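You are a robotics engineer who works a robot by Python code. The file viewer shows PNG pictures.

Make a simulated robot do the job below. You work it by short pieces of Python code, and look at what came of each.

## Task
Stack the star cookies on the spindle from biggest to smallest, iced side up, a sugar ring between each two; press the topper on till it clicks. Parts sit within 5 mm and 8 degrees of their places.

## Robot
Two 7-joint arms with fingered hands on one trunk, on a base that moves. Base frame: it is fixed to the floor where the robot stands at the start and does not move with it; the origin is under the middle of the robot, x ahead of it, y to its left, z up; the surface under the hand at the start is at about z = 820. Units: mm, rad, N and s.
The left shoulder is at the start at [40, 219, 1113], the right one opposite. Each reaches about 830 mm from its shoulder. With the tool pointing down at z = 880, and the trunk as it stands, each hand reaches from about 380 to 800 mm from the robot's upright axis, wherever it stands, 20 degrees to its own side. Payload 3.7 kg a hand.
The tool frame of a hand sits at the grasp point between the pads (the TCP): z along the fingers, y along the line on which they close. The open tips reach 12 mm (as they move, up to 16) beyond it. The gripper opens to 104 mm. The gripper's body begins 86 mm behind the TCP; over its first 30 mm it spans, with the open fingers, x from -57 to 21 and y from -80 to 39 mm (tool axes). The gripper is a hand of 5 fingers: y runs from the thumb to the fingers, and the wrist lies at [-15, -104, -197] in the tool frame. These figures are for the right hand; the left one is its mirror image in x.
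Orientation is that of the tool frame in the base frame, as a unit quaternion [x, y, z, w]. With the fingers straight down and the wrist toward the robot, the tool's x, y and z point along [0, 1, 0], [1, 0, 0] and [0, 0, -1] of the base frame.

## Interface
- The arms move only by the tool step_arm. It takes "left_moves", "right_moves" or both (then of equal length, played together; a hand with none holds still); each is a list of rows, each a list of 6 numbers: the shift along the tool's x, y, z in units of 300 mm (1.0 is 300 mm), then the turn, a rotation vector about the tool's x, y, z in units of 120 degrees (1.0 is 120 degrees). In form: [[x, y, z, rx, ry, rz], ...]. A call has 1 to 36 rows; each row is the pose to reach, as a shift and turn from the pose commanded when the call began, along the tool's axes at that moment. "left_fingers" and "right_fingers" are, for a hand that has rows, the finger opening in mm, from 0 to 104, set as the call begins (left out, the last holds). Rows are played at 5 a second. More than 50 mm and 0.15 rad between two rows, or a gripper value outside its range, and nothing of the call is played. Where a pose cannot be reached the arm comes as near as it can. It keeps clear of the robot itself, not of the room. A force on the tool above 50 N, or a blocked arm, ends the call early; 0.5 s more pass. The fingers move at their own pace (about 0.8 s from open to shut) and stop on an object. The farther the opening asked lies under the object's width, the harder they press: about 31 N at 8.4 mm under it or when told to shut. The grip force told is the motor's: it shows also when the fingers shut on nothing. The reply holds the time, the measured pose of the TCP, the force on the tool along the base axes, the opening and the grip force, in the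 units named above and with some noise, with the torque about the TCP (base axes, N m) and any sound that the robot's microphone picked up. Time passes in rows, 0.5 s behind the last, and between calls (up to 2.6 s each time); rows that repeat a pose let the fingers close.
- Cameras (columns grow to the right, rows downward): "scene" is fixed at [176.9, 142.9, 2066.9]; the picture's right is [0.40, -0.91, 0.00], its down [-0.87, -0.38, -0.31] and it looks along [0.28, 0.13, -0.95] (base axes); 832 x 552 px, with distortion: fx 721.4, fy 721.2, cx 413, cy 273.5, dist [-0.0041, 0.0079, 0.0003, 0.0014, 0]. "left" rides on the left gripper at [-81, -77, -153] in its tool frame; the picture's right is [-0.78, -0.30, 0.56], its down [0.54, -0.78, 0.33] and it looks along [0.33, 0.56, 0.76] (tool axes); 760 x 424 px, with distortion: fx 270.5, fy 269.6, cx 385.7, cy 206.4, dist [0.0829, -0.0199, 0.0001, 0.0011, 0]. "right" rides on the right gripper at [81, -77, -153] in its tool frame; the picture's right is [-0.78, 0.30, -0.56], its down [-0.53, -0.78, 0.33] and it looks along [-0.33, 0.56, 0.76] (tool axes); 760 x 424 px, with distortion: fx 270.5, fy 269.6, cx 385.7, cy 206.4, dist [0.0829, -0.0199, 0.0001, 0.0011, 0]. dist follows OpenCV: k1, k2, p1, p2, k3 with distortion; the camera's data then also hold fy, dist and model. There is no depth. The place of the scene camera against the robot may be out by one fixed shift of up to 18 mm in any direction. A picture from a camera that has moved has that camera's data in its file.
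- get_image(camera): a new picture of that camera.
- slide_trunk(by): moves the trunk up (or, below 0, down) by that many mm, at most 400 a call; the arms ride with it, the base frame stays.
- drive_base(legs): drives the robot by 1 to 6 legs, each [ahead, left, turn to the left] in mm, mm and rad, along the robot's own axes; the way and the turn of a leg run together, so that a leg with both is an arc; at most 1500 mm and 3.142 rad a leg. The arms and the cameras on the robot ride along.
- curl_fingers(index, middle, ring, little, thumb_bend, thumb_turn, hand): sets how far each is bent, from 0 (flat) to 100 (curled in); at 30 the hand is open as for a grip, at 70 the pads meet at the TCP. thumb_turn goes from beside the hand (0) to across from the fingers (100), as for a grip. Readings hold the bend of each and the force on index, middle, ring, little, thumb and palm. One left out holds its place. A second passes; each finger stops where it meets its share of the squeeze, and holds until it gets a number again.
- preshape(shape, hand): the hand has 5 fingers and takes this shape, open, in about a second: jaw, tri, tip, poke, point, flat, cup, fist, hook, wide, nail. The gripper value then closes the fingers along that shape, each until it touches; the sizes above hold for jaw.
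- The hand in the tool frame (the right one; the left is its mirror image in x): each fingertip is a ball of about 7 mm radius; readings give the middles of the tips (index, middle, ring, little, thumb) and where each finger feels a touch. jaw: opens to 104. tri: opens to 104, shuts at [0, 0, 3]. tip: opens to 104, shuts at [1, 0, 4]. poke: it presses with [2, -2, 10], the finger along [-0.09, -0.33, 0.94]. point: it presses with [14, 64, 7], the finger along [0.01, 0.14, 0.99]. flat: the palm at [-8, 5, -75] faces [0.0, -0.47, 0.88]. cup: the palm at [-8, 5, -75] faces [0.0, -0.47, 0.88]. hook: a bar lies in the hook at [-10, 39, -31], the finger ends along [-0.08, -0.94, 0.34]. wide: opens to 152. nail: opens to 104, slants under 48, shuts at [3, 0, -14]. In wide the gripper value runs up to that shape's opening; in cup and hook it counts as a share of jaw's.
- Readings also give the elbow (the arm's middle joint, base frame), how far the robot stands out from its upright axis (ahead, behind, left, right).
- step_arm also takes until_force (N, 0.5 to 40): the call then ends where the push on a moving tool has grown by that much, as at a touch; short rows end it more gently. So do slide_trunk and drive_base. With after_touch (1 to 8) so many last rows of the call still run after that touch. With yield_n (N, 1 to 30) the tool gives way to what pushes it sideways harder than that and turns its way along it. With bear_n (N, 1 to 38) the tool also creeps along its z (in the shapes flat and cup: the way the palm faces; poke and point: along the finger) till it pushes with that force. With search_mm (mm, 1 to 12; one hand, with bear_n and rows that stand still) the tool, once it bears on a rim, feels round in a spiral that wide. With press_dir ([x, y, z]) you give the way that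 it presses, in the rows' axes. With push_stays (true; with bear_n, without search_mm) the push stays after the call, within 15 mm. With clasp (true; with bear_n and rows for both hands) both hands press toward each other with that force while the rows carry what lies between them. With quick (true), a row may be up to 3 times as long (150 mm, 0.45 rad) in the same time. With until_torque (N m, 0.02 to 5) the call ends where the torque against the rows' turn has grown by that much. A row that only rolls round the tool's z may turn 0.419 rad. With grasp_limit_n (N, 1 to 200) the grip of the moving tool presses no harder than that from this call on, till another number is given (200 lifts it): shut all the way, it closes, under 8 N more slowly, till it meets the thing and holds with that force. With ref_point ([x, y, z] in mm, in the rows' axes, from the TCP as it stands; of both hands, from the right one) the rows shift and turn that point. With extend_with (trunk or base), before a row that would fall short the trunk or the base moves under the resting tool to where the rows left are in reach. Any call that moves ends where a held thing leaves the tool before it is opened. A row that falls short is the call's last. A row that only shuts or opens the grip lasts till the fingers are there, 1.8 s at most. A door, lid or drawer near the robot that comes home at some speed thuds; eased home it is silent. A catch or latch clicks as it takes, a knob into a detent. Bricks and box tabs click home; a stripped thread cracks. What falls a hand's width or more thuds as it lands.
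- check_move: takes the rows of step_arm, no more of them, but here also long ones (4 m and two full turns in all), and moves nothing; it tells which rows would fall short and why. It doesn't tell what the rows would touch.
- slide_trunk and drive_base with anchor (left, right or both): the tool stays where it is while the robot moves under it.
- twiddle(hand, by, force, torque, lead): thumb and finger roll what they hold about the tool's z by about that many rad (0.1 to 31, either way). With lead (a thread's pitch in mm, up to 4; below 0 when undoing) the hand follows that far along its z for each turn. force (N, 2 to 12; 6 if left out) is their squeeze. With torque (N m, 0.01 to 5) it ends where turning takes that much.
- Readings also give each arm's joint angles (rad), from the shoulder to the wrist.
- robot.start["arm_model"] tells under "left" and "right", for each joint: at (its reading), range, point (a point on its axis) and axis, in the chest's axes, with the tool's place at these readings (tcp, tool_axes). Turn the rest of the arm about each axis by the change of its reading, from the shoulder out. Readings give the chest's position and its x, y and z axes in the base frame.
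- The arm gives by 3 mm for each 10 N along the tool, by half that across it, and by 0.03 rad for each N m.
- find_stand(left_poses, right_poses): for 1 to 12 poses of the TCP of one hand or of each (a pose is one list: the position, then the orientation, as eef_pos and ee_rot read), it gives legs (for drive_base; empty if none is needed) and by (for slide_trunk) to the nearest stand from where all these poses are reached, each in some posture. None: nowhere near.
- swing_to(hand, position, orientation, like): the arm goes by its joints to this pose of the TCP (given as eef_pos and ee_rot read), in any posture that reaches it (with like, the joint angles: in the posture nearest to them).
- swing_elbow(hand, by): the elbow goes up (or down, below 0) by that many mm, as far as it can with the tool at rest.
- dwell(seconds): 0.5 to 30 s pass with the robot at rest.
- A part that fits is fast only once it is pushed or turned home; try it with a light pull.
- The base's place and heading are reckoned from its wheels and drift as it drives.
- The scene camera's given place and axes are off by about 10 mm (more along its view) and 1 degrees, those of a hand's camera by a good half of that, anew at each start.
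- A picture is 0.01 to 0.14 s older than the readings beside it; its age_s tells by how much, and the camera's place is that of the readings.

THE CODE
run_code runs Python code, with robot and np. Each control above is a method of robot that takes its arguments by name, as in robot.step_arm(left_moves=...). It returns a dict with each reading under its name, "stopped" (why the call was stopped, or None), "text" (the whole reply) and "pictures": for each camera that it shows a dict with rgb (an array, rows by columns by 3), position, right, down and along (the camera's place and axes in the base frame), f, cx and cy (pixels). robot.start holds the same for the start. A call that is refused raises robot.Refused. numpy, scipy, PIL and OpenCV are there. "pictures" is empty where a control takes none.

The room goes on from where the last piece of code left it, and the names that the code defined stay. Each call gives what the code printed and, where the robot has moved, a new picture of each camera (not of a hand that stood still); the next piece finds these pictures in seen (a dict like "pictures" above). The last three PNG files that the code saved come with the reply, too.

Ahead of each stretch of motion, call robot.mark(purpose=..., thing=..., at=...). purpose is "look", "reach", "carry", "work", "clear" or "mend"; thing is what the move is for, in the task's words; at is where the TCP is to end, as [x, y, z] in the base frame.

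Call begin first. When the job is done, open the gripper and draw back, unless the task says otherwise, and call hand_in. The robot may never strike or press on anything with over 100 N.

Request:
begin()

```text
The code runs in /workdir/runs/start0.
time: 0.0
left_eef_pos: [446.3, 307.5, 1105.4]
left_ee_rot: [0.707, 0.707, -0.001, 0.0]
left_contact_force: [0.4, 0.5, 0.4]
left_ft_torque: [0.02, 0.0, -0.01]
left_finger_gap: 103.8
left_grip_force: 0.1
left_shape: jaw
left_bend: [30.0, 30.0, 30.0, 30.0, 30.0, 97.0]
left_finger forces: [0.1, 0.0, 0.0, 0.0, 0.0, 0.0]
left_fingertips: [[-5.9, 58.8, 2.8], [11.9, 58.7, 4.8], [28.0, 59.8, 0.5], [43.3, 57.5, -19.7], [-0.8, -58.8, 2.6]]
left_joint angles: [1.321, 0.984, -0.513, 1.977, 1.232, -1.958, 0.674]
left_elbow: [223.3, 479.9, 1087.7]
right_eef_pos: [587.4, -120.1, 1072.1]
right_ee_rot: [0.707, 0.707, -0.001, -0.001]
right_contact_force: [-0.5, 0.7, -0.3]
right_ft_torque: [0.02, -0.01, -0.02]
right_finger_gap: 103.6
right_grip_force: 0.1
right_shape: jaw
right_bend: [30.0, 30.0, 30.0, 30.0, 30.0, 97.0]
right_finger forces: [0.0, 0.0, 0.0, 0.0, 0.0, 0.0]
right_fingertips: [[5.3, 57.8, 3.0], [-11.5, 59.1, 4.1], [-27.8, 59.4, 0.2], [-43.4, 56.5, -19.7], [0.1, -59.0, 1.9]]
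right_joint angles: [1.304, 0.197, -0.525, 1.496, 0.499, -1.972, 0.543]
right_elbow: [345.9, -273.2, 1047.4]
trunk travel left (down, up): [-350.0, 121.0]
robot x, y, heading: [2.9, -1.0, -0.001]
stands out: [663.0, 373.0, 559.0, 341.0]
chest position: [2.1, 1.0, 1111.8]
chest axes: [[1.0, 0.0, -0.0023], [0.0, 1.0, -0.0012], [0.0023, 0.0012, 1.0]]
at 0 s; pictures: scene, right, left
```

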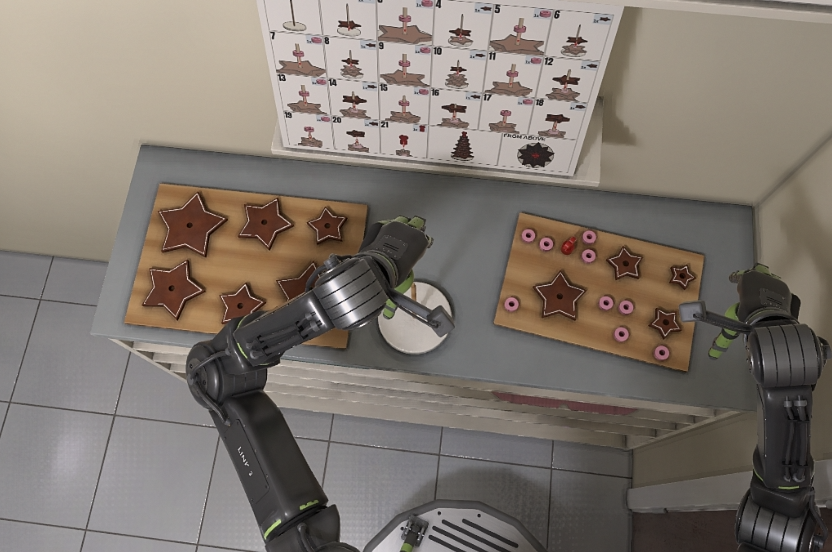

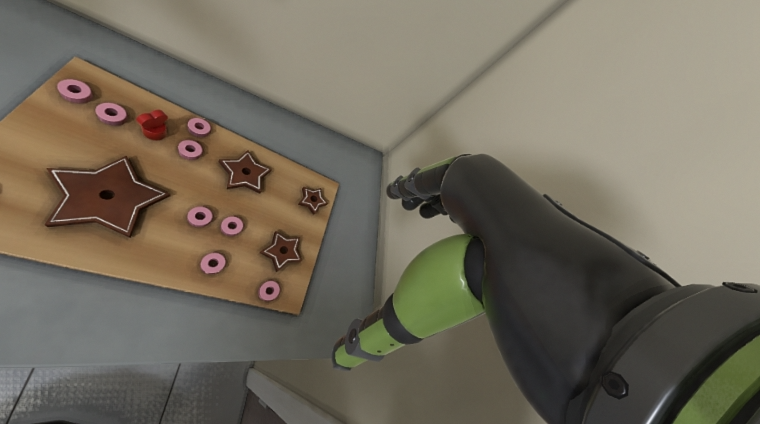

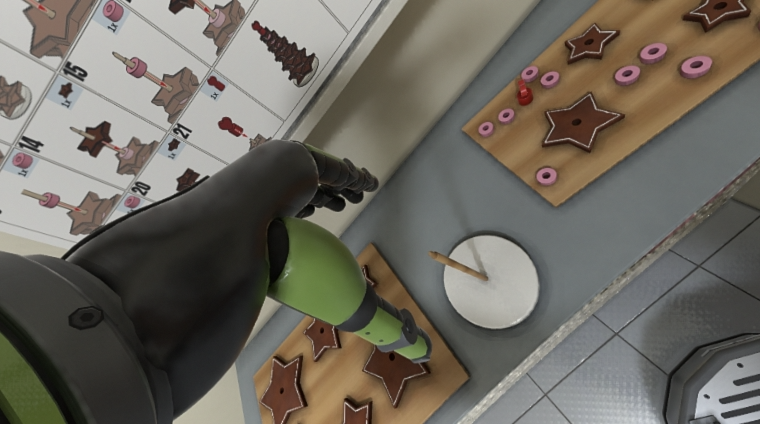

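```python
import numpy as np, cv2
from PIL import Image
print(robot.start.keys())
P=robot.start['pictures']
for k,v in P.items():
    print(k,{a:(b if a!='rgb' else b.shape) for a,b in v.items()})
def crop(pic,box,s,name):
    im=Image.fromarray(pic['rgb'] if isinstance(pic,dict) else pic).crop(box)
    im=im.resize((int(im.width*s),int(im.height*s)),Image.BICUBIC); im.save(name)
crop(P['scene'],(250,0,630,190),4,'a.png')
crop(P['scene'],(110,170,470,370),4,'b.png')
crop(P['scene'],(480,195,730,385),5,'c.png')
print(robot.start['arm_model'])
print(robot.start['text'])
```

```text
dict_keys(['stopped', 'text', 'time', 'left_eef_pos', 'left_ee_rot', 'left_contact_force', 'left_ft_torque', 'left_finger_gap', 'left_grip_force', 'left_shape', 'left_bend', 'left_finger forces', 'left_fingertips', 'left_joint angles', 'left_elbow', 'right_eef_pos', 'right_ee_rot', 'right_contact_force', 'right_ft_torque', 'right_finger_gap', 'right_grip_force', 'right_shape', 'right_bend', 'right_finger forces', 'right_fingertips', 'right_joint angles', 'right_elbow', 'trunk travel left (down, up)', 'robot x, y, heading', 'stands out', 'chest position', 'chest axes', 'pictures', 'arm_model'])
scene {'position': array([ 176.9,  142.9, 2066.9]), 'right': array([ 0.4047, -0.9145,  0.    ]), 'down': array([-0.8695, -0.3848, -0.3097]), 'along': array([ 0.2832,  0.1253, -0.9508]), 'f': 721.4, 'cx': 413.0, 'cy': 273.5, 'fy': 721.2, 'dist': array([-0.0041,  0.0079,  0.0003,  0.0014,  0.    ]), 'model': 'radial', 'age_s': 0.067, 'rgb': (552, 832, 3)}
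right {'position': array([ 511.2,  -38.2, 1225.5]), 'right': array([ 0.2969, -0.7753,  0.5576]), 'down': array([-0.7764, -0.5359, -0.3317]), 'along': array([ 0.5559, -0.3344, -0.7609]), 'f': 270.5, 'cx': 385.7, 'cy': 206.4, 'fy': 269.6, 'dist': array([ 0.0829, -0.0199,  0.0001,  0.0011,  0.    ]), 'model': 'radial', 'age_s': 0.022, 'rgb': (424, 760, 3)}
left {'position': array([ 369.8,  227.6, 1256.3]), 'right': array([-0.2957, -0.7758, -0.5574]), 'down': array([-0.7774,  0.5346, -0.3315]), 'along': array([ 0.5551,  0.3353, -0.7611]), 'f': 270.5, 'cx': 385.7, 'cy': 206.4, 'fy': 269.6, 'dist': array([ 0.0829, -0.0199,  0.0001,  0.0011,  0.    ]), 'model': 'radial', 'age_s': 0.045, 'rgb': (424, 760, 3)}
{'left': {'at': [1.32209, 0.98489, -0.5126, 1.97676, 1.23203, -1.95826, 0.67422], 'range': [[-1.15192, 2.96706], [-0.40143, 2.56563], [-2.56563, 2.56563], [0.03491, 2.51327], [-2.86234, 2.86234], [-2.00713, 2.00713], [-3.00197, 3.00197]], 'point': [[37.5, 149.3, 0.9], [37.5, 217.8, 0.9], [88.5, 297.1, -11.8], [219.8, 476.7, -26.7], [267.0, 435.6, 45.9], [336.2, 320.3, 192.7], [369.5, 320.4, 148.9]], 'axis': [[0.0, -1.0, -0.0012], [0.244, -0.0012, 0.9698], [-0.5363, -0.8333, 0.134], [0.5845, -0.4812, -0.6533], [-0.3477, 0.579, -0.7375], [-0.4972, -0.7807, -0.3786], [-0.6047, -0.0011, 0.7965]], 'slides': [False, False, False, False, False, False, False], 'tcp': [441.4, 305.6, -4.2], 'tool_axes': [[0.0, 1.0, 0.0014], [1.0, 0.0, 0.0036], [0.0036, 0.0014, -1.0]]}, 'right': {'at': [1.30376, 0.19792, -0.525, 1.49522, 0.49934, -1.9717, 0.54245], 'range': [[-1.15192, 2.96706], [-0.40143, 2.56563], [-2.56563, 2.56563], [0.03491, 2.51327], [-2.86234, 2.86234], [-2.00713, 2.00713], [-3.00197, 3.00197]], 'point': [[37.5, -151.9, 0.5], [37.5, -220.5, 0.4], [127.5, -239.2, -24.0], [344.1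, -272.9, -64.9], [399.2, -233.2, 2.7], [477.3, -138.7, 159.6], [510.5, -138.7, 115.8]], 'axis': [[0.0, -1.0, -0.0012], [-0.2617, 0.0011, -0.9651], [0.9463, -0.1964, -0.2568], [-0.0331, -0.849, 0.5273], [0.3921, 0.4742, 0.7883], [0.4112, -0.8569, 0.311], [0.6047, 0.0011, -0.7965]], 'slides': [False, False, False, False, False, False, False], 'tcp': [582.4, -123.5, -37.3], 'tool_axes': [[0.0, 1.0, 0.0014], [1.0, 0.0, 0.0036], [0.0036, 0.0014, -1.0]]}}
time: 0.0
left_eef_pos: [446.3, 307.5, 1105.4]
left_ee_rot: [0.707, 0.707, -0.001, 0.0]
left_contact_force: [0.4, 0.5, 0.4]
left_ft_torque: [0.02, 0.0, -0.01]
left_finger_gap: 103.8
left_grip_force: 0.1
left_shape: jaw
left_bend: [30.0, 30.0, 30.0, 30.0, 30.0, 97.0]
left_finger forces: [0.1, 0.0, 0.0, 0.0, 0.0, 0.0]
left_fingertips: [[-5.9, 58.8, 2.8], [11.9, 58.7, 4.8], [28.0, 59.8, 0.5], [43.3, 57.5, -19.7], [-0.8, -58.8, 2.6]]
left_joint angles: [1.321, 0.984, -0.513, 1.977, 1.232, -1.958, 0.674]
left_elbow: [223.3, 479.9, 1087.7]
right_eef_pos: [587.4, -120.1, 1072.1]
right_ee_rot: [0.707, 0.707, -0.001, -0.001]
right_contact_force: [-0.5, 0.7, -0.3]
right_ft_torque: [0.02, -0.01, -0.02]
right_finger_gap: 103.6
right_grip_force: 0.1
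right_shape: jaw
right_bend: [30.0, 30.0, 30.0, 30.0, 30.0, 97.0]
right_finger forces: [0.0, 0.0, 0.0, 0.0, 0.0, 0.0]
right_fingertips: [[5.3, 57.8, 3.0], [-11.5, 59.1, 4.1], [-27.8, 59.4, 0.2], [-43.4, 56.5, -19.7], [0.1, -59.0, 1.9]]
right_joint angles: [1.304, 0.197, -0.525, 1.496, 0.499, -1.972, 0.543]
right_elbow: [345.9, -273.2, 1047.4]
trunk travel left (down, up): [-350.0, 121.0]
robot x, y, heading: [2.9, -1.0, -0.001]
stands out: [663.0, 373.0, 559.0, 341.0]
chest position: [2.1, 1.0, 1111.8]
chest axes: [[1.0, 0.0, -0.0023], [0.0, 1.0, -0.0012], [0.0023, 0.0012, 1.0]]
at 0 s; pictures: a.png, b.png, c.png
```

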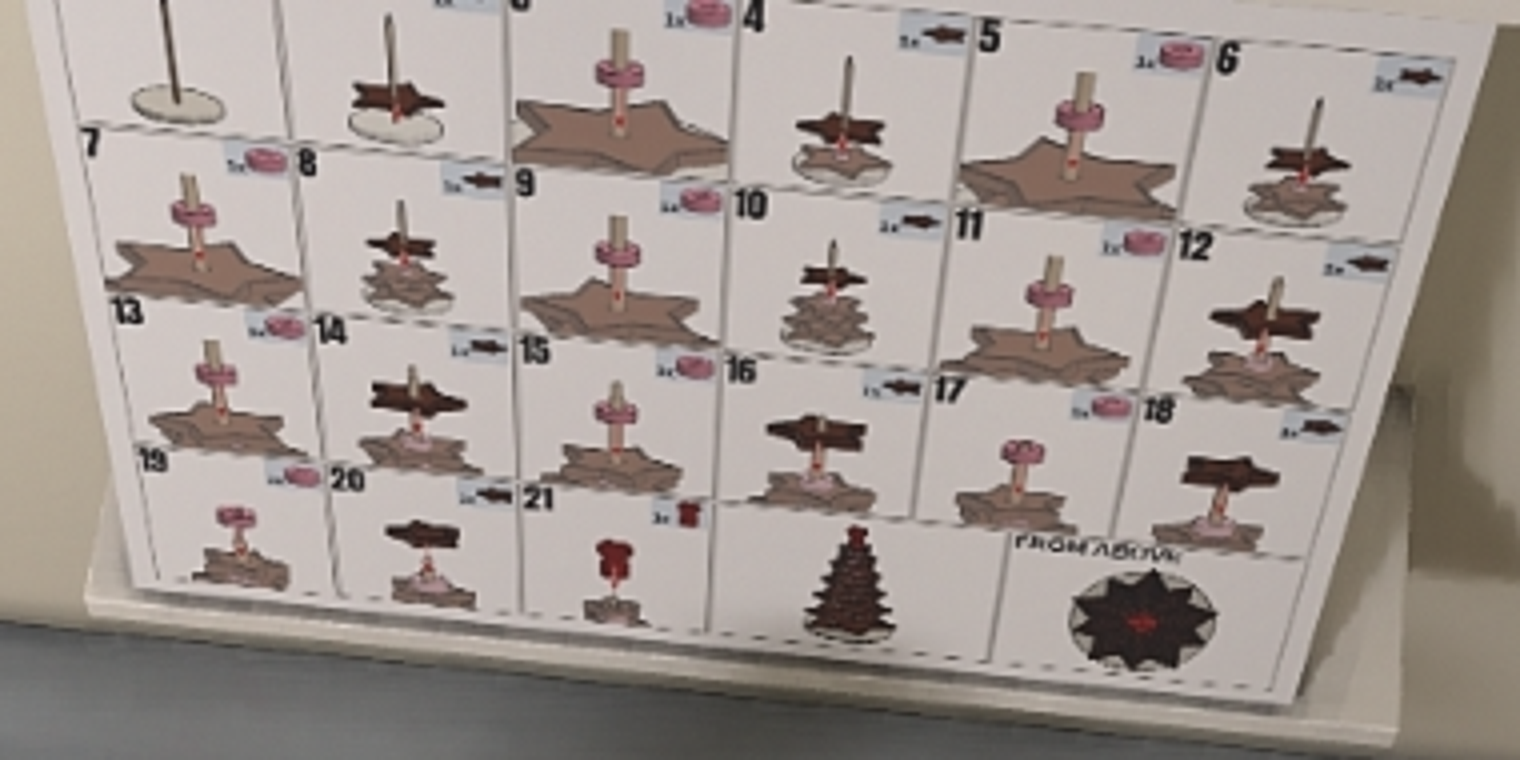

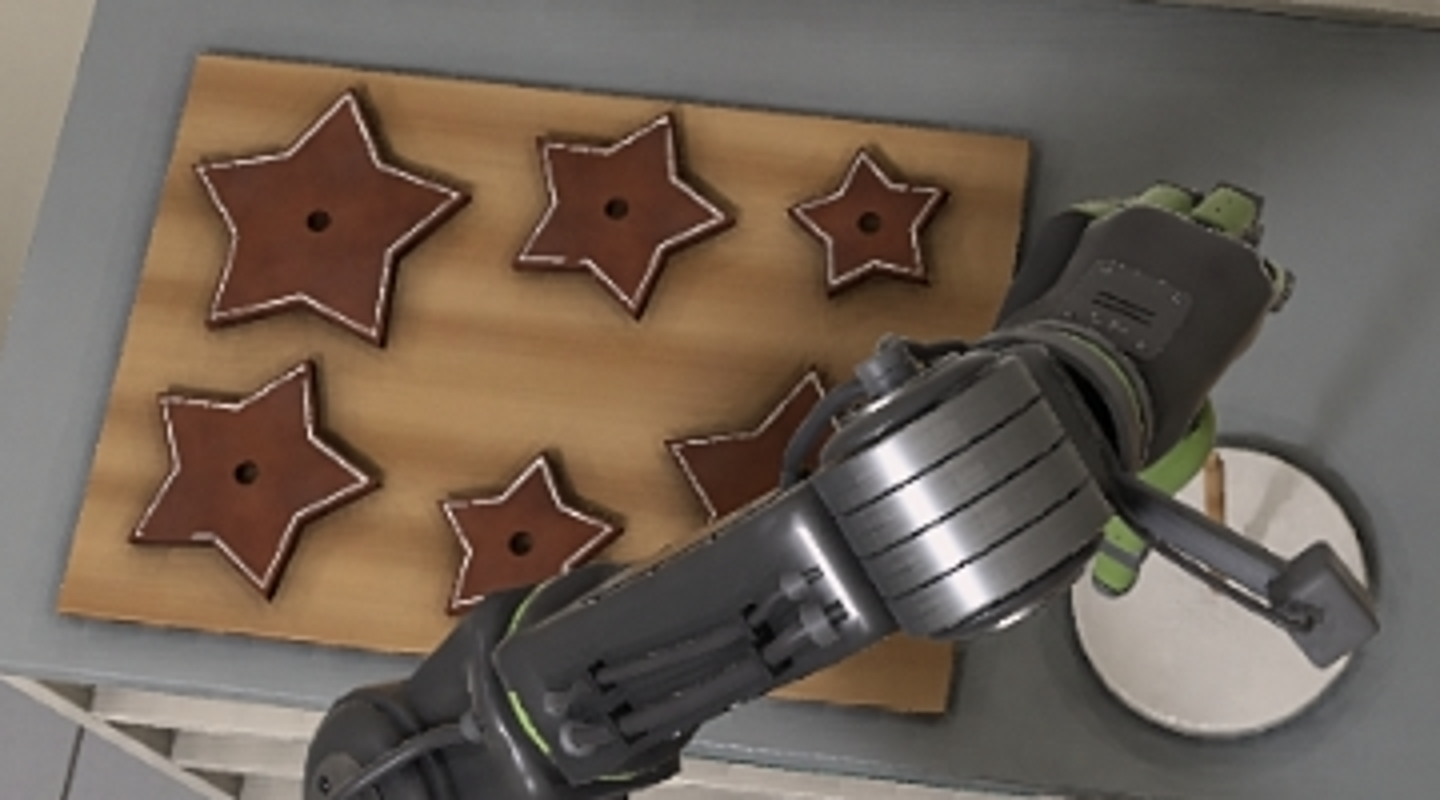

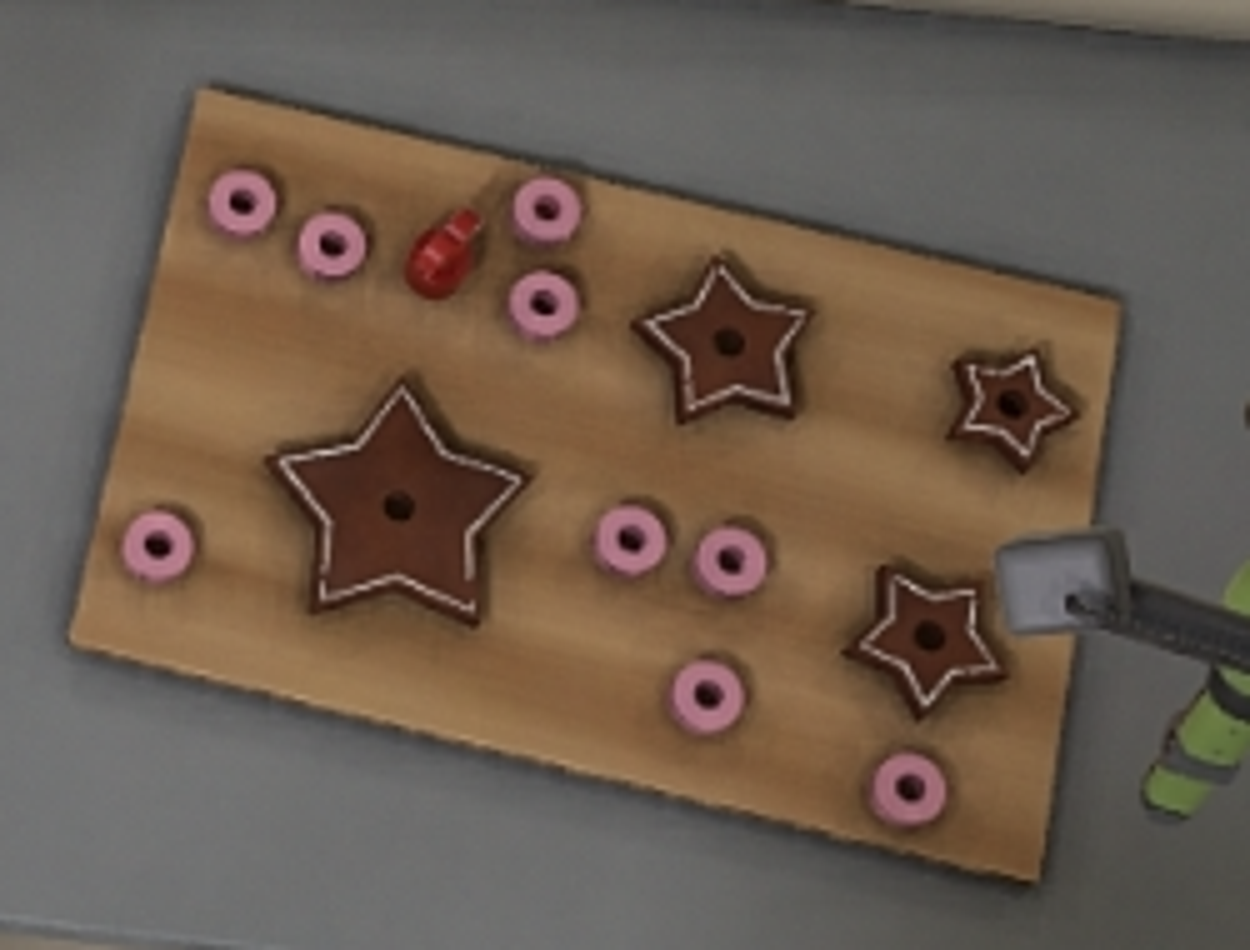

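```python
ims=[]
for i in range(6):
    r=robot.get_image(camera='scene'); ims.append(r['pictures']['scene']['rgb'].astype(float))
print(r['text'])
avg=np.mean(ims,0)
sc0=dict(r['pictures']['scene']); sc0['rgb']=np.clip(avg,0,255).astype(np.uint8)
g=np.clip(255*(avg/255)**0.6,0,255).astype(np.uint8)
crop(g,(425,120,580,180),10,'a.png')
crop(P['left'],(0,0,400,260),4,'b.png')
crop(P['right'],(20,40,360,330),4,'c.png')
```

```text
taken
at 0 s; pictures: a.png, b.png, c.png
```

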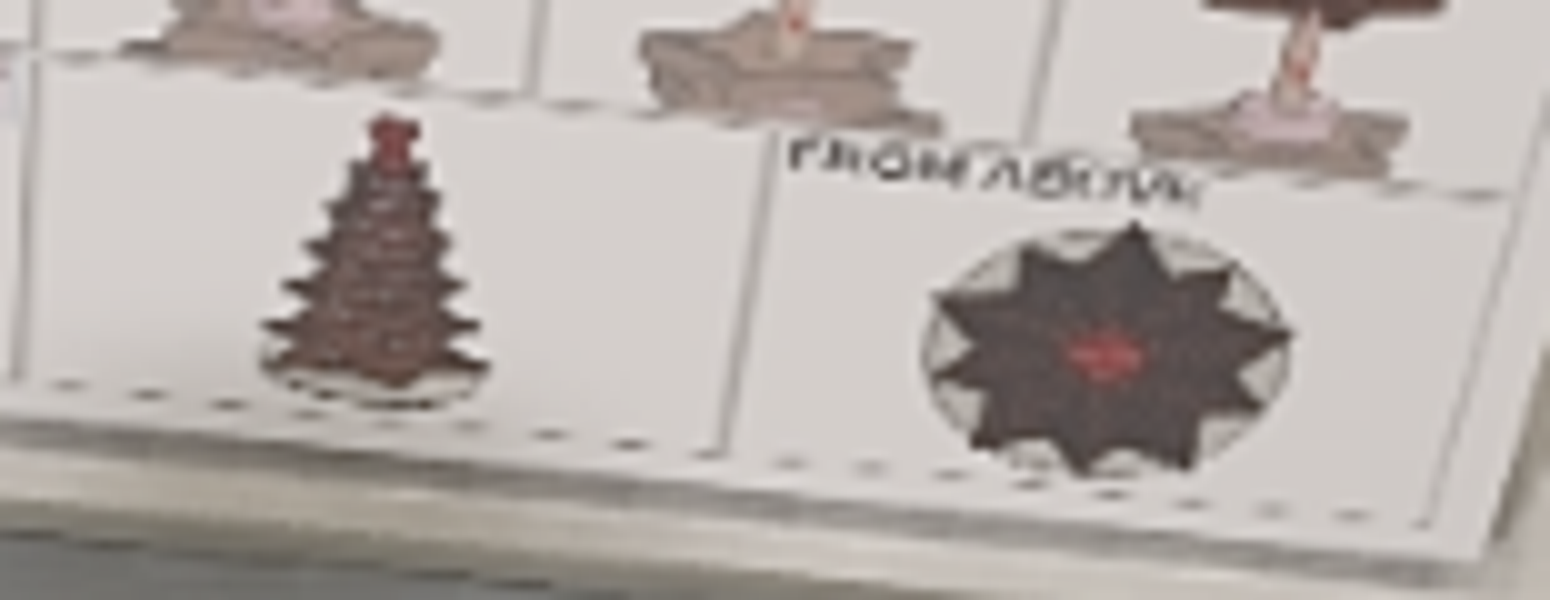

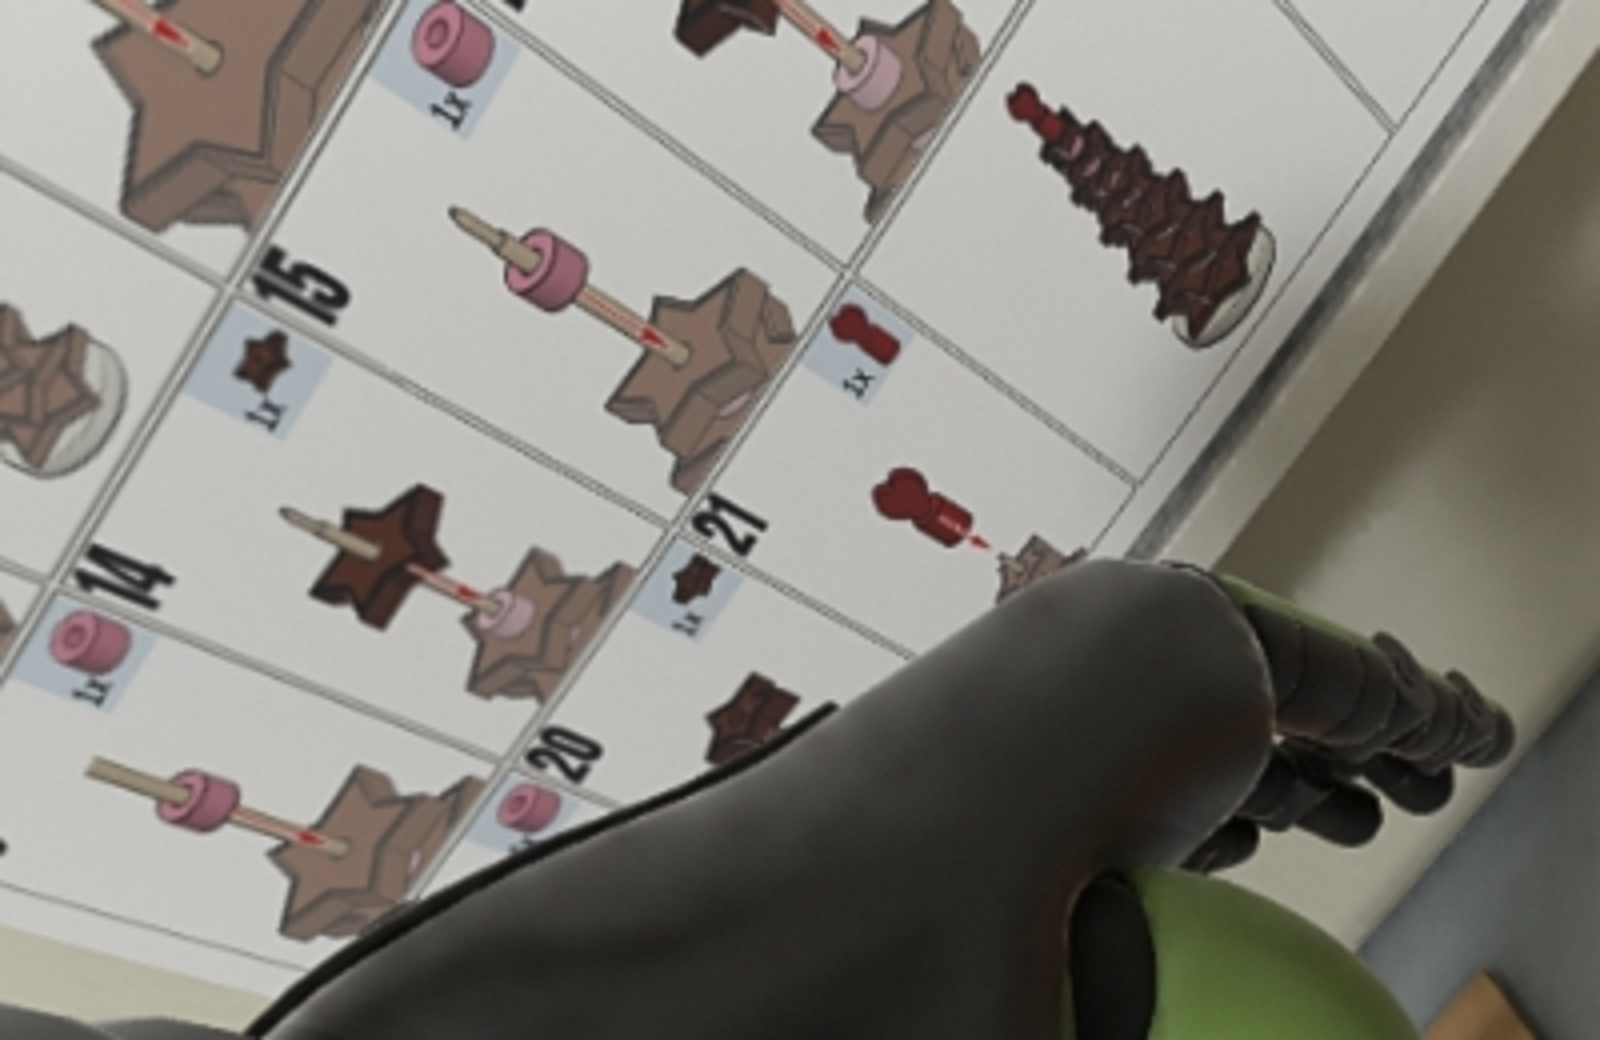

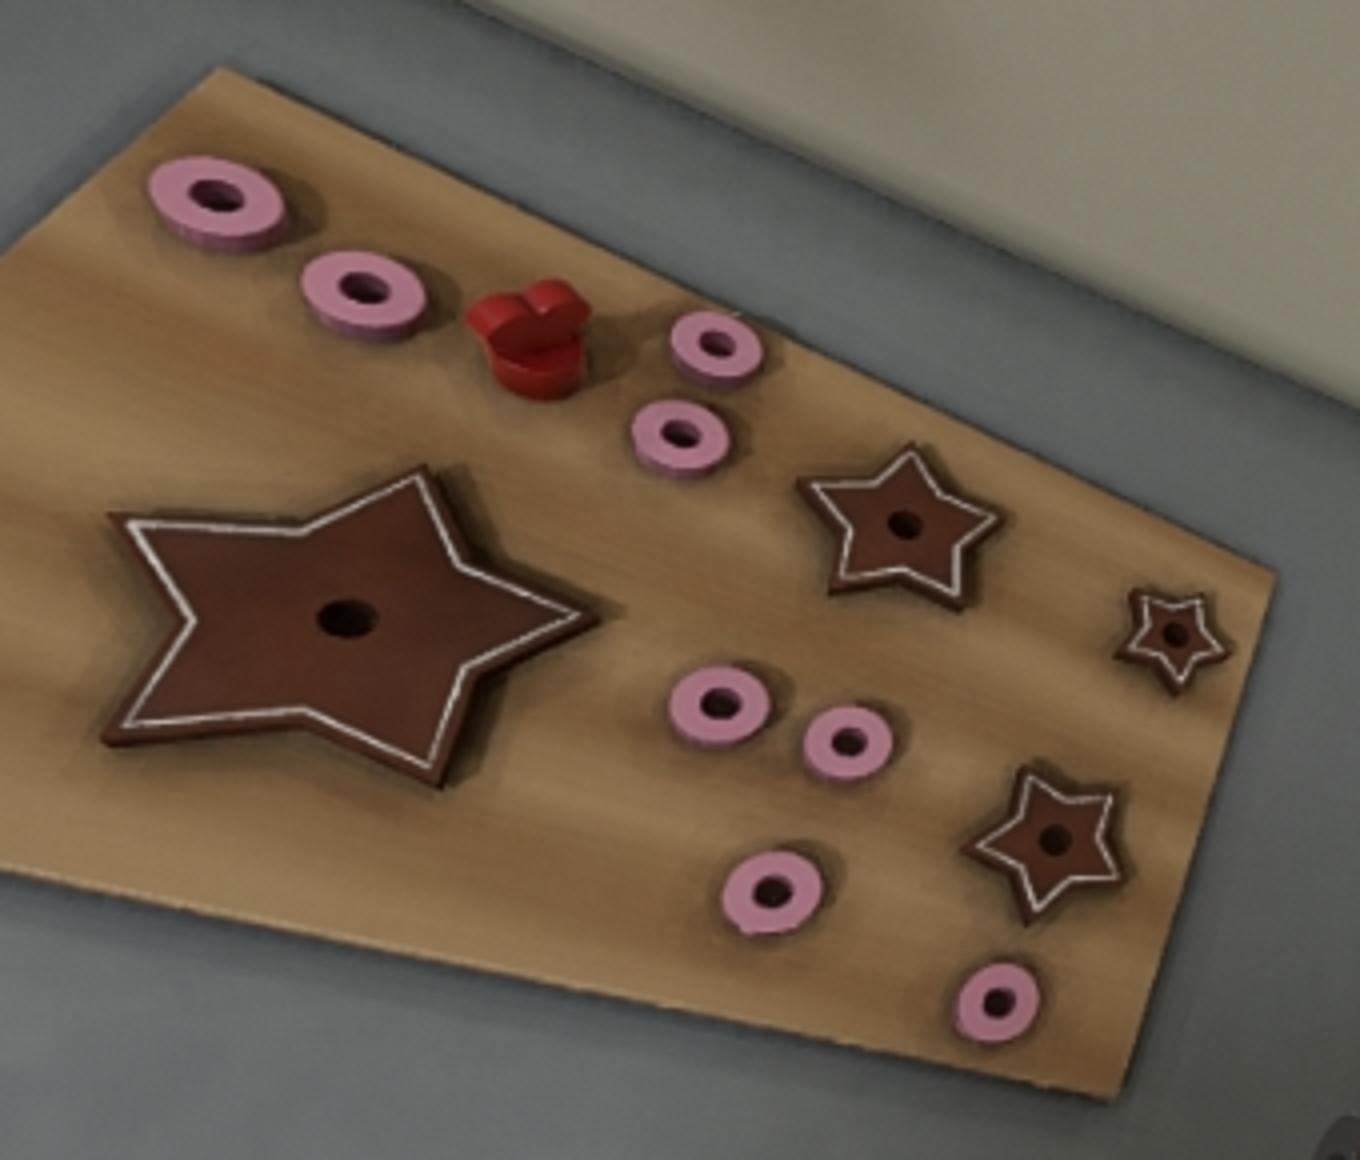

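```python
def avgimg(cam,n=4):
    ims=[];ps=[]
    for i in range(n):
        r=robot.get_image(camera=cam); p=r['pictures'][cam]; ims.append(p['rgb'].astype(float)); ps.append(p)
    d=dict(ps[-1]); d['rgb']=np.clip(np.mean(ims,0)+.5,0,255).astype(np.uint8)
    for k in ['position','right','down','along']:
        d[k]=np.mean([p[k] for p in ps],0)
    d['pos_sd']=np.std([p['position'] for p in ps],0)
    return d
L0=avgimg('left',6); R0=avgimg('right',6)
print(L0['pos_sd'],R0['pos_sd'],L0['position'],R0['position'])
def Kof(p): return np.array([[p['f'],0,p['cx']],[0,p['fy'],p['cy']],[0,0,1.]])
def Rof(p): 
    M=np.stack([p['right'],p['down'],p['along']],1); u,s,vt=np.linalg.svd(M); return u@vt
def ray(p,uv):
    uv=np.array(uv,float).reshape(-1,1,2)
    n=cv2.undistortPointsIter(uv,Kof(p),np.array(p['dist']),None,None,(3,50,1e-9)).reshape(-1,2)
    d=np.c_[n,np.ones(len(n))]@Rof(p).T
    return d/np.linalg.norm(d,axis=1,keepdims=True)
def onz(p,uv,z):
    d=ray(p,uv); t=(z-p['position'][2])/d[:,2]
    return np.squeeze(p['position']+d*t[:,None])
def proj(p,X):
    X=np.array(X,float).reshape(-1,3); c=(X-p['position'])@Rof(p)
    uv,_=cv2.projectPoints(c,np.zeros(3),np.zeros(3),Kof(p),np.array(p['dist']))
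    return np.squeeze(uv.reshape(-1,2))
def tri(obs):
    A=np.zeros((3,3));b=np.zeros(3)
    for p,uv in obs:
        d=ray(p,uv)[0]; M=np.eye(3)-np.outer(d,d); A+=M;b+=M@p['position']
    X=np.linalg.solve(A,b)
    return X,[np.round(proj(p,X)-uv,1) for p,uv in obs]
crop(L0,(400,200,580,350),8,'a.png')
crop(L0,(450,0,760,220),5,'b.png')
crop(L0,(230,230,490,424),5,'c.png')
```

```text
[0. 0. 0.] [0.00000000e+00 7.10542736e-15 0.00000000e+00] [ 369.8  227.6 1256.3] [ 511.2  -38.2 1225.5]
at 0 s; pictures: a.png, b.png, c.png
```

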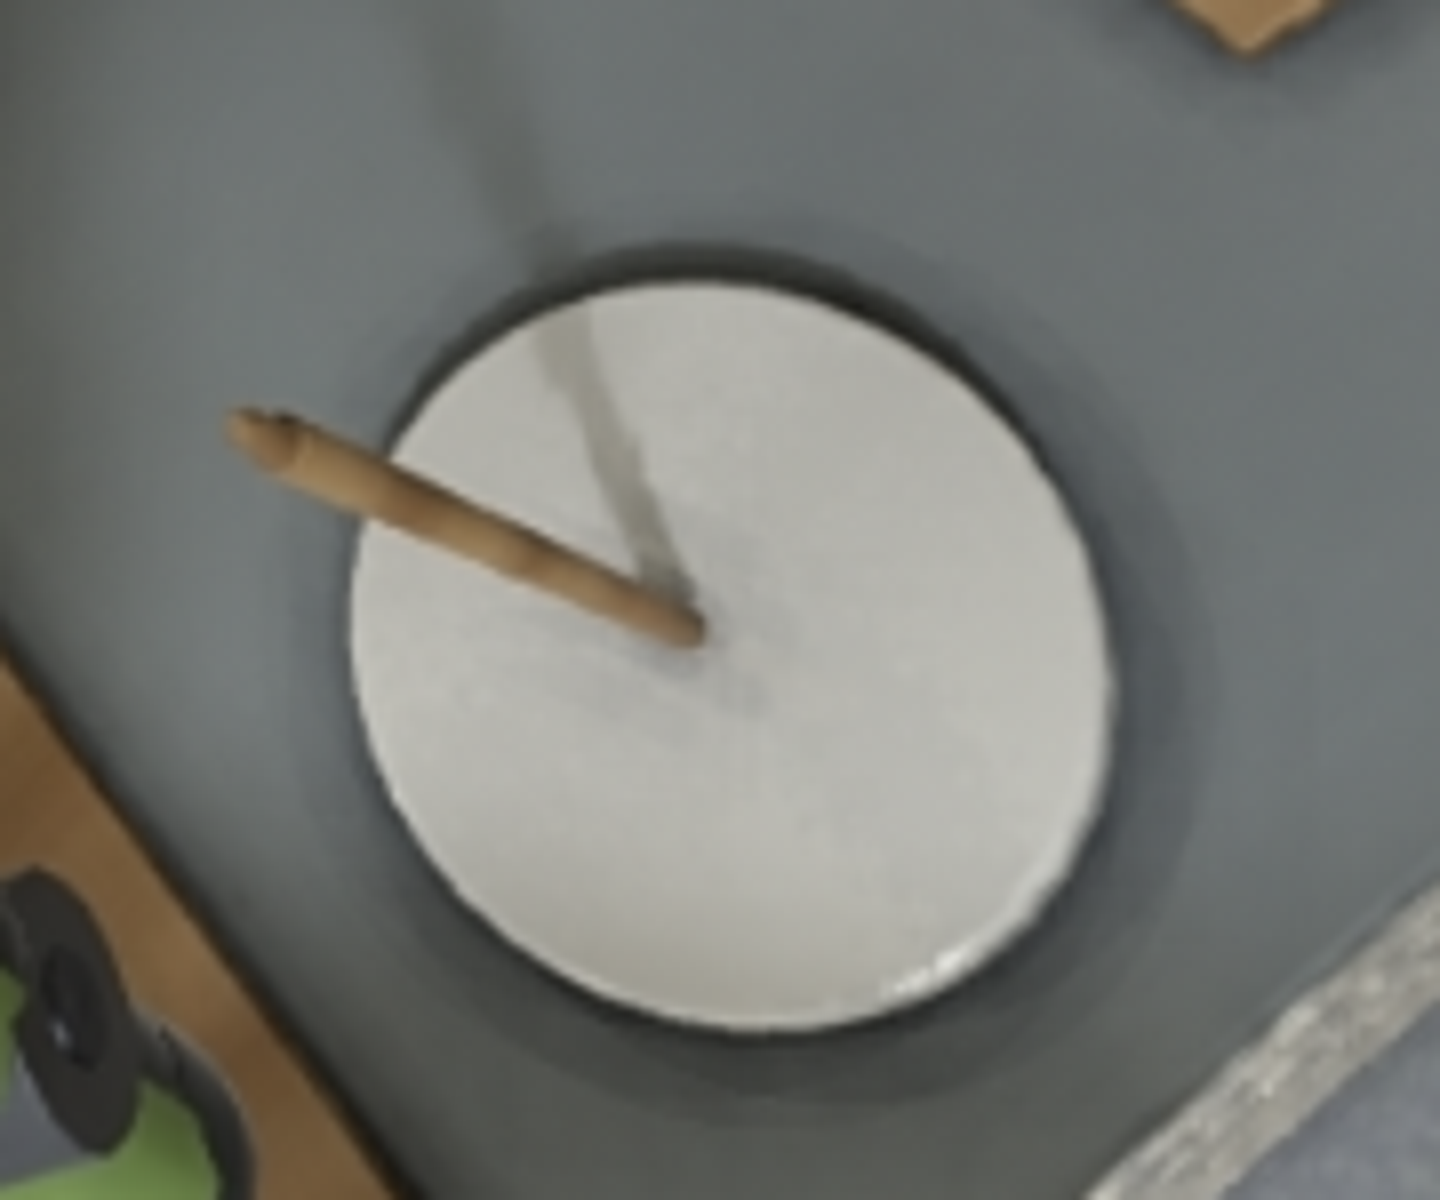

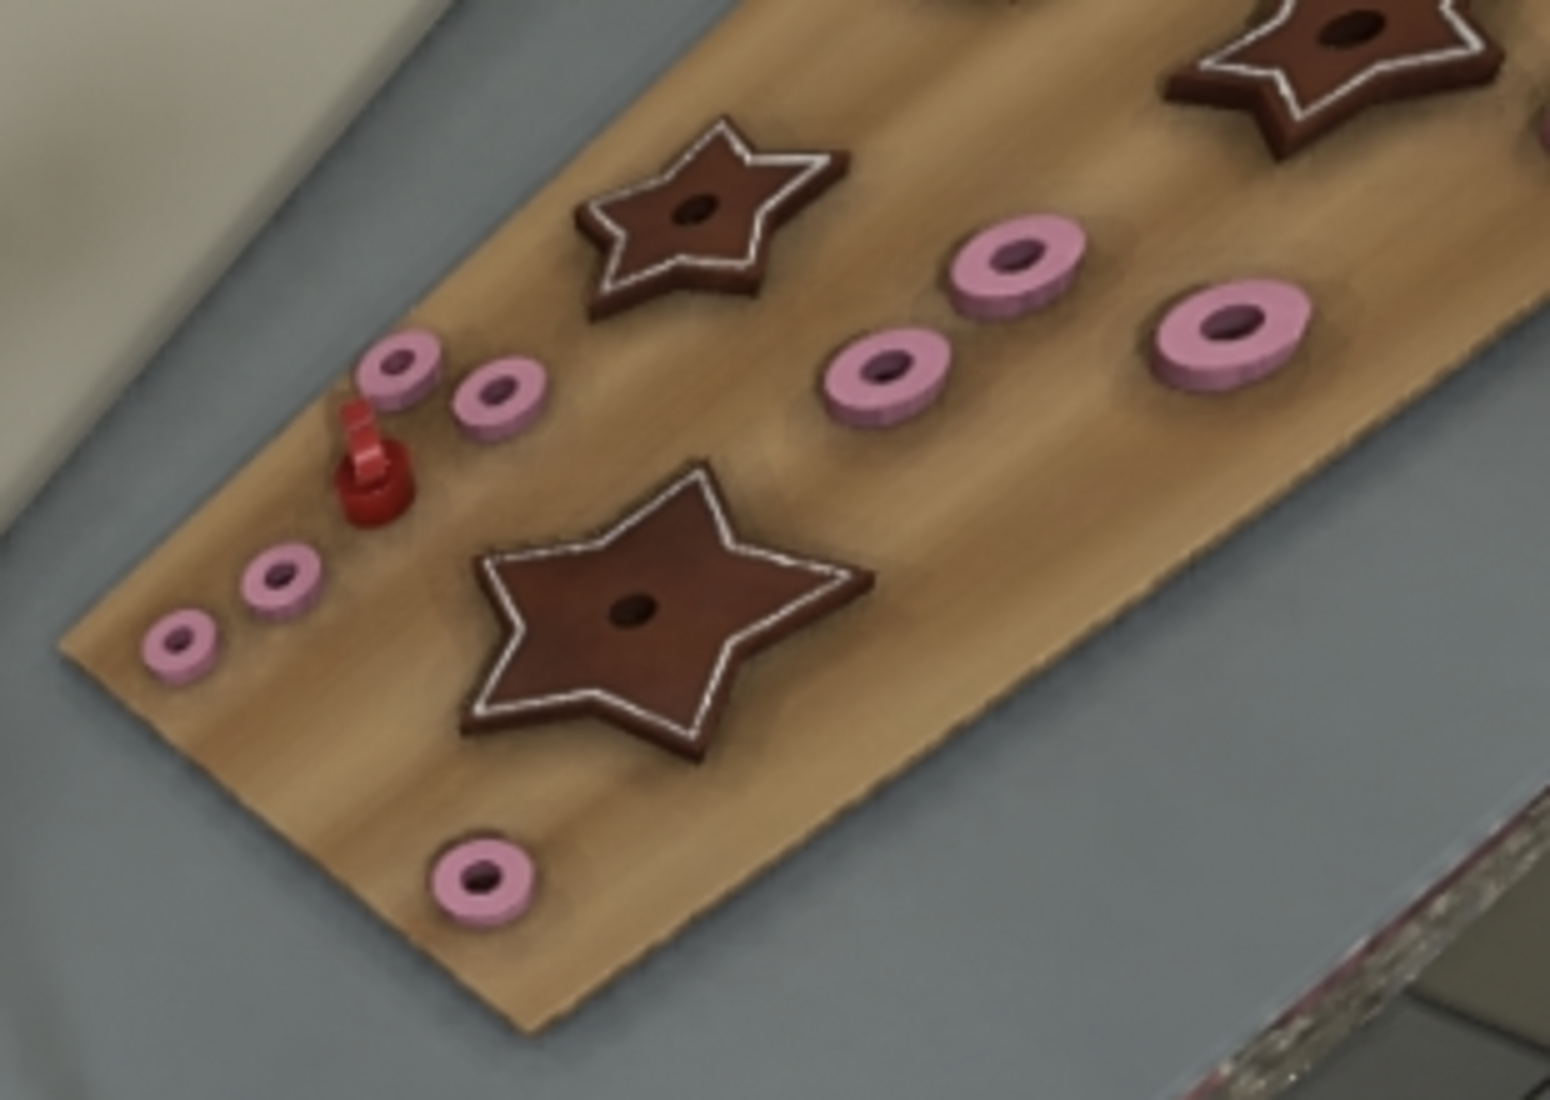

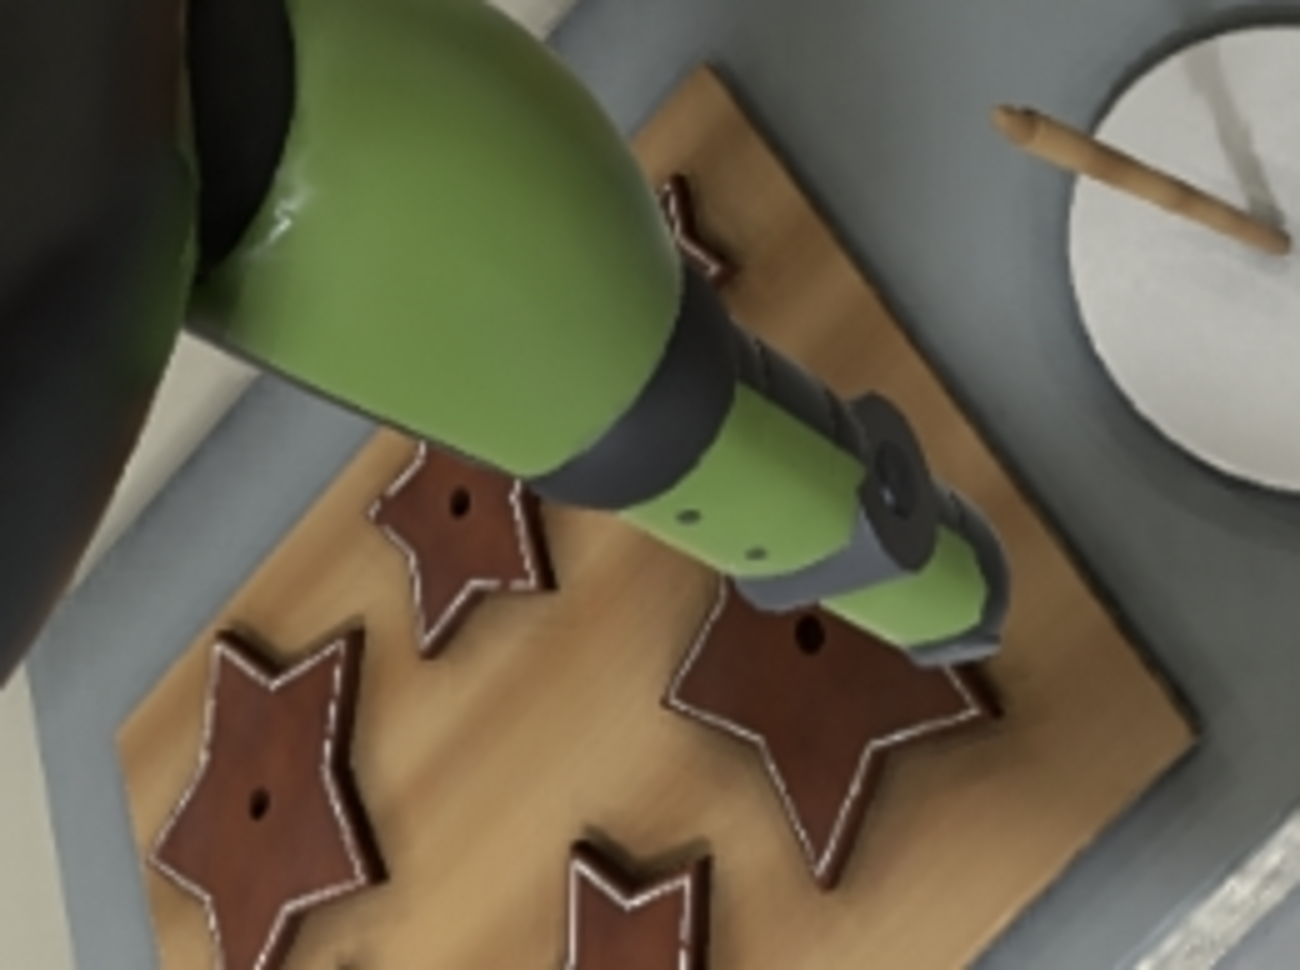

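```python
def cp(x0,y0,s): return lambda u,v:(x0+(u+.5)/s-.5,y0+(v+.5)/s-.5)
sR=cp(480,195,5); sL=cp(110,170,4); rr=cp(20,40,4); lb=cp(450,0,5); lc=cp(230,230,5); la=cp(400,200,8)
pts={
'r1':dict(s=sR(242,202),r=rr(216,195),l=lb(178,641)),
'r2':dict(s=sR(331,244),r=rr(364,288),l=lb(280,575)),
'r3':dict(s=sR(547,208),r=rr(717,344),l=lb(398,363)),
'r4':dict(s=sR(544,303),r=rr(681,433),l=lb(499,391)),
'r5':dict(s=sR(158,544),l=lb(481,877)),
'r6':dict(s=sR(631,539),r=rr(720,704),l=lb(887,368)),
'r7':dict(s=sR(731,560),r=rr(848,742),l=lb(1017,256)),
'r8':dict(s=sR(708,694),r=rr(772,891),l=lb(1232,323)),
'r9':dict(s=sR(910,789),r=rr(998,1002)),
'cA':dict(s=sR(399,507),r=rr(346,619),l=lb(632,610)),
'cB':dict(s=sR(730,342),r=rr(904,524),l=lb(695,210)),
'cC':dict(s=sR(929,635),r=rr(1054,840),l=lb(1351,29)),
'cD':dict(s=sR(1011,404),r=rr(1175,635)),
'cE':dict(s=sL(318,221),l=lc(259,803)),
'cF':dict(s=sL(616,208),l=lc(459,503)),
'b1':dict(s=sR(199,88),r=rr(220,66),l=lb(59,648)),
'b2':dict(s=sR(1122,300),r=rr(1276,575)),
'b3':dict(s=sR(1039,882),r=rr(1114,1100)),
'b4':dict(s=sR(68,641),l=lb(529,1034)),
'b5':dict(s=sL(1029,141),l=lc(706,64)),
'b6':dict(s=sL(946,712),l=lc(1196,741)),
'b7':dict(s=sL(199,55),l=lc(117,737)),
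}
cams=dict(s=sc0,r=R0,l=L0)
for k,o in pts.items():
    X,e=tri([(cams[c],uv) for c,uv in o.items()]); 
    s=''
    if 'r' in o and 'l' in o:
        X2,e2=tri([(cams[c],o[c]) for c in 'rl']); s=str(X2.round(1))+str(e2)
    print(k,X.round(1),e,s)
```

```text
r1 [675.5 165.7 868.1] [array([-13.3,  -1.4]), array([9.7, 2.4]), array([ 8.7, -9.3])] [680.8 181.5 852.4][array([ 0.1, -1.2]), array([0.6, 0.4])]
r2 [674.6 132.  866.2] [array([-13.7,  -1.8]), array([10.9,  2.9]), array([ 9.2, -9.5])] [678.5 146.7 852.9][array([ 0.2, -1.1]), array([0.7, 0.4])]
r3 [720.7  69.1 860.8] [array([-15.3,  -2.3]), array([11.9,  3.7]), array([ 9.1, -9.3])] [721.1  83.3 854. ][array([ 0.1, -0.8]), array([0.6, 0.3])]
r4 [687.4  57.9 860.6] [array([-15.2,  -2.9]), array([12.4,  4. ]), array([10. , -9.6])] [687.7  72.  854. ][array([ 0.1, -0.7]), array([0.5, 0.3])]
r5 [615.4 128.5 695. ] [array([-1.8, -5.1]), array([6.5, 1.1])] 
r6 [622.2   1.  853.8] [array([-15.4,  -4.2]), array([14.6,  4.2]), array([12.3, -9.4])] [619.7  15.8 853.6][array([ 0.1, -0.5]), array([0.5, 0.2])]
r7 [631.1 -33.7 849.2] [array([-15.6,  -4.5]), array([14.8,  4.2]), array([11.8, -8.3])] [626.2 -17.2 854.8][array([ 0.1, -0.5]), array([0.5, 0.1])]
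r8 [583.4 -42.4 847.8] [array([-15.5,  -4.9]), array([16.3,  4.2]), array([12.9, -8.2])] [579.3 -25.7 854.3][array([ 0. , -0.1]), array([0.2, 0. ])]
r9 [544.1 -92.6 989. ] [array([-9.5, -9.9]), array([14.7, 20.6])] 
cA [597.3  77.2 862.2] [array([-14.2,  -3.6]), array([13.6,  3.9]), array([ 12.4, -10.1])] [598.4  91.  852.6][array([ 0.2, -1.1]), array([0.8, 0.3])]
cB [704.2  -5.9 853.3] [array([-16.2,  -3.7]), array([13.2,  4.3]), array([10.1, -8.7])] [699.1   9.9 855.6][array([ 0.1, -0.6]), array([0.6, 0.2])]
cC [ 638.6 -108.   836.9] [array([-15.5,  -4.8]), array([15.2,  3.9]), array([ 9.2, -4.3])] [627.3 -84.5 857.2][array([ 0. , -0.2]), array([0.2, 0. ])]
cD [ 614.8  -70.5 1067.9] [array([-12. ,   5.5]), array([26.1, -7.5])] 
cE [447.7 695.1 886.9] [array([-0.7,  1.8]), array([-0.6, -2.2])] 
cF [500.4 573.4 900.6] [array([-1.5,  2.7]), array([-0.8, -3.4])] 
b1 [712.3 195.4 859.1] [array([-13.3,  -0.4]), array([8.9, 2.3]), array([ 7.1, -9.1])] [718.8 212.3 842.1][array([ 0.1, -0.5]), array([0.2, 0.2])]
b2 [ 742.3 -120.1  908.2] [array([-15.2,   0.4]), array([16.5,  2.5])] 
b3 [ 568.5 -170.3  842.2] [array([-14.4,  -4.5]), array([17. ,  6.3])] 
b4 [591.3 141.8 589.1] [array([-0.2, -3. ]), array([3.1, 1.5])] 
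b5 [596.9 428.8 899.2] [array([-6. ,  3.9]), array([ 0.8, -7.4])] 
b6 [361.5 342.7 943.2] [array([-1.1, -4.5]), array([7.4, 5.1])] 
b7 [497.4 791.  873.4] [array([-1.4,  2.8]), array([-0.6, -3.2])]
at 0 s; pictures: none, as the robot has not moved
```

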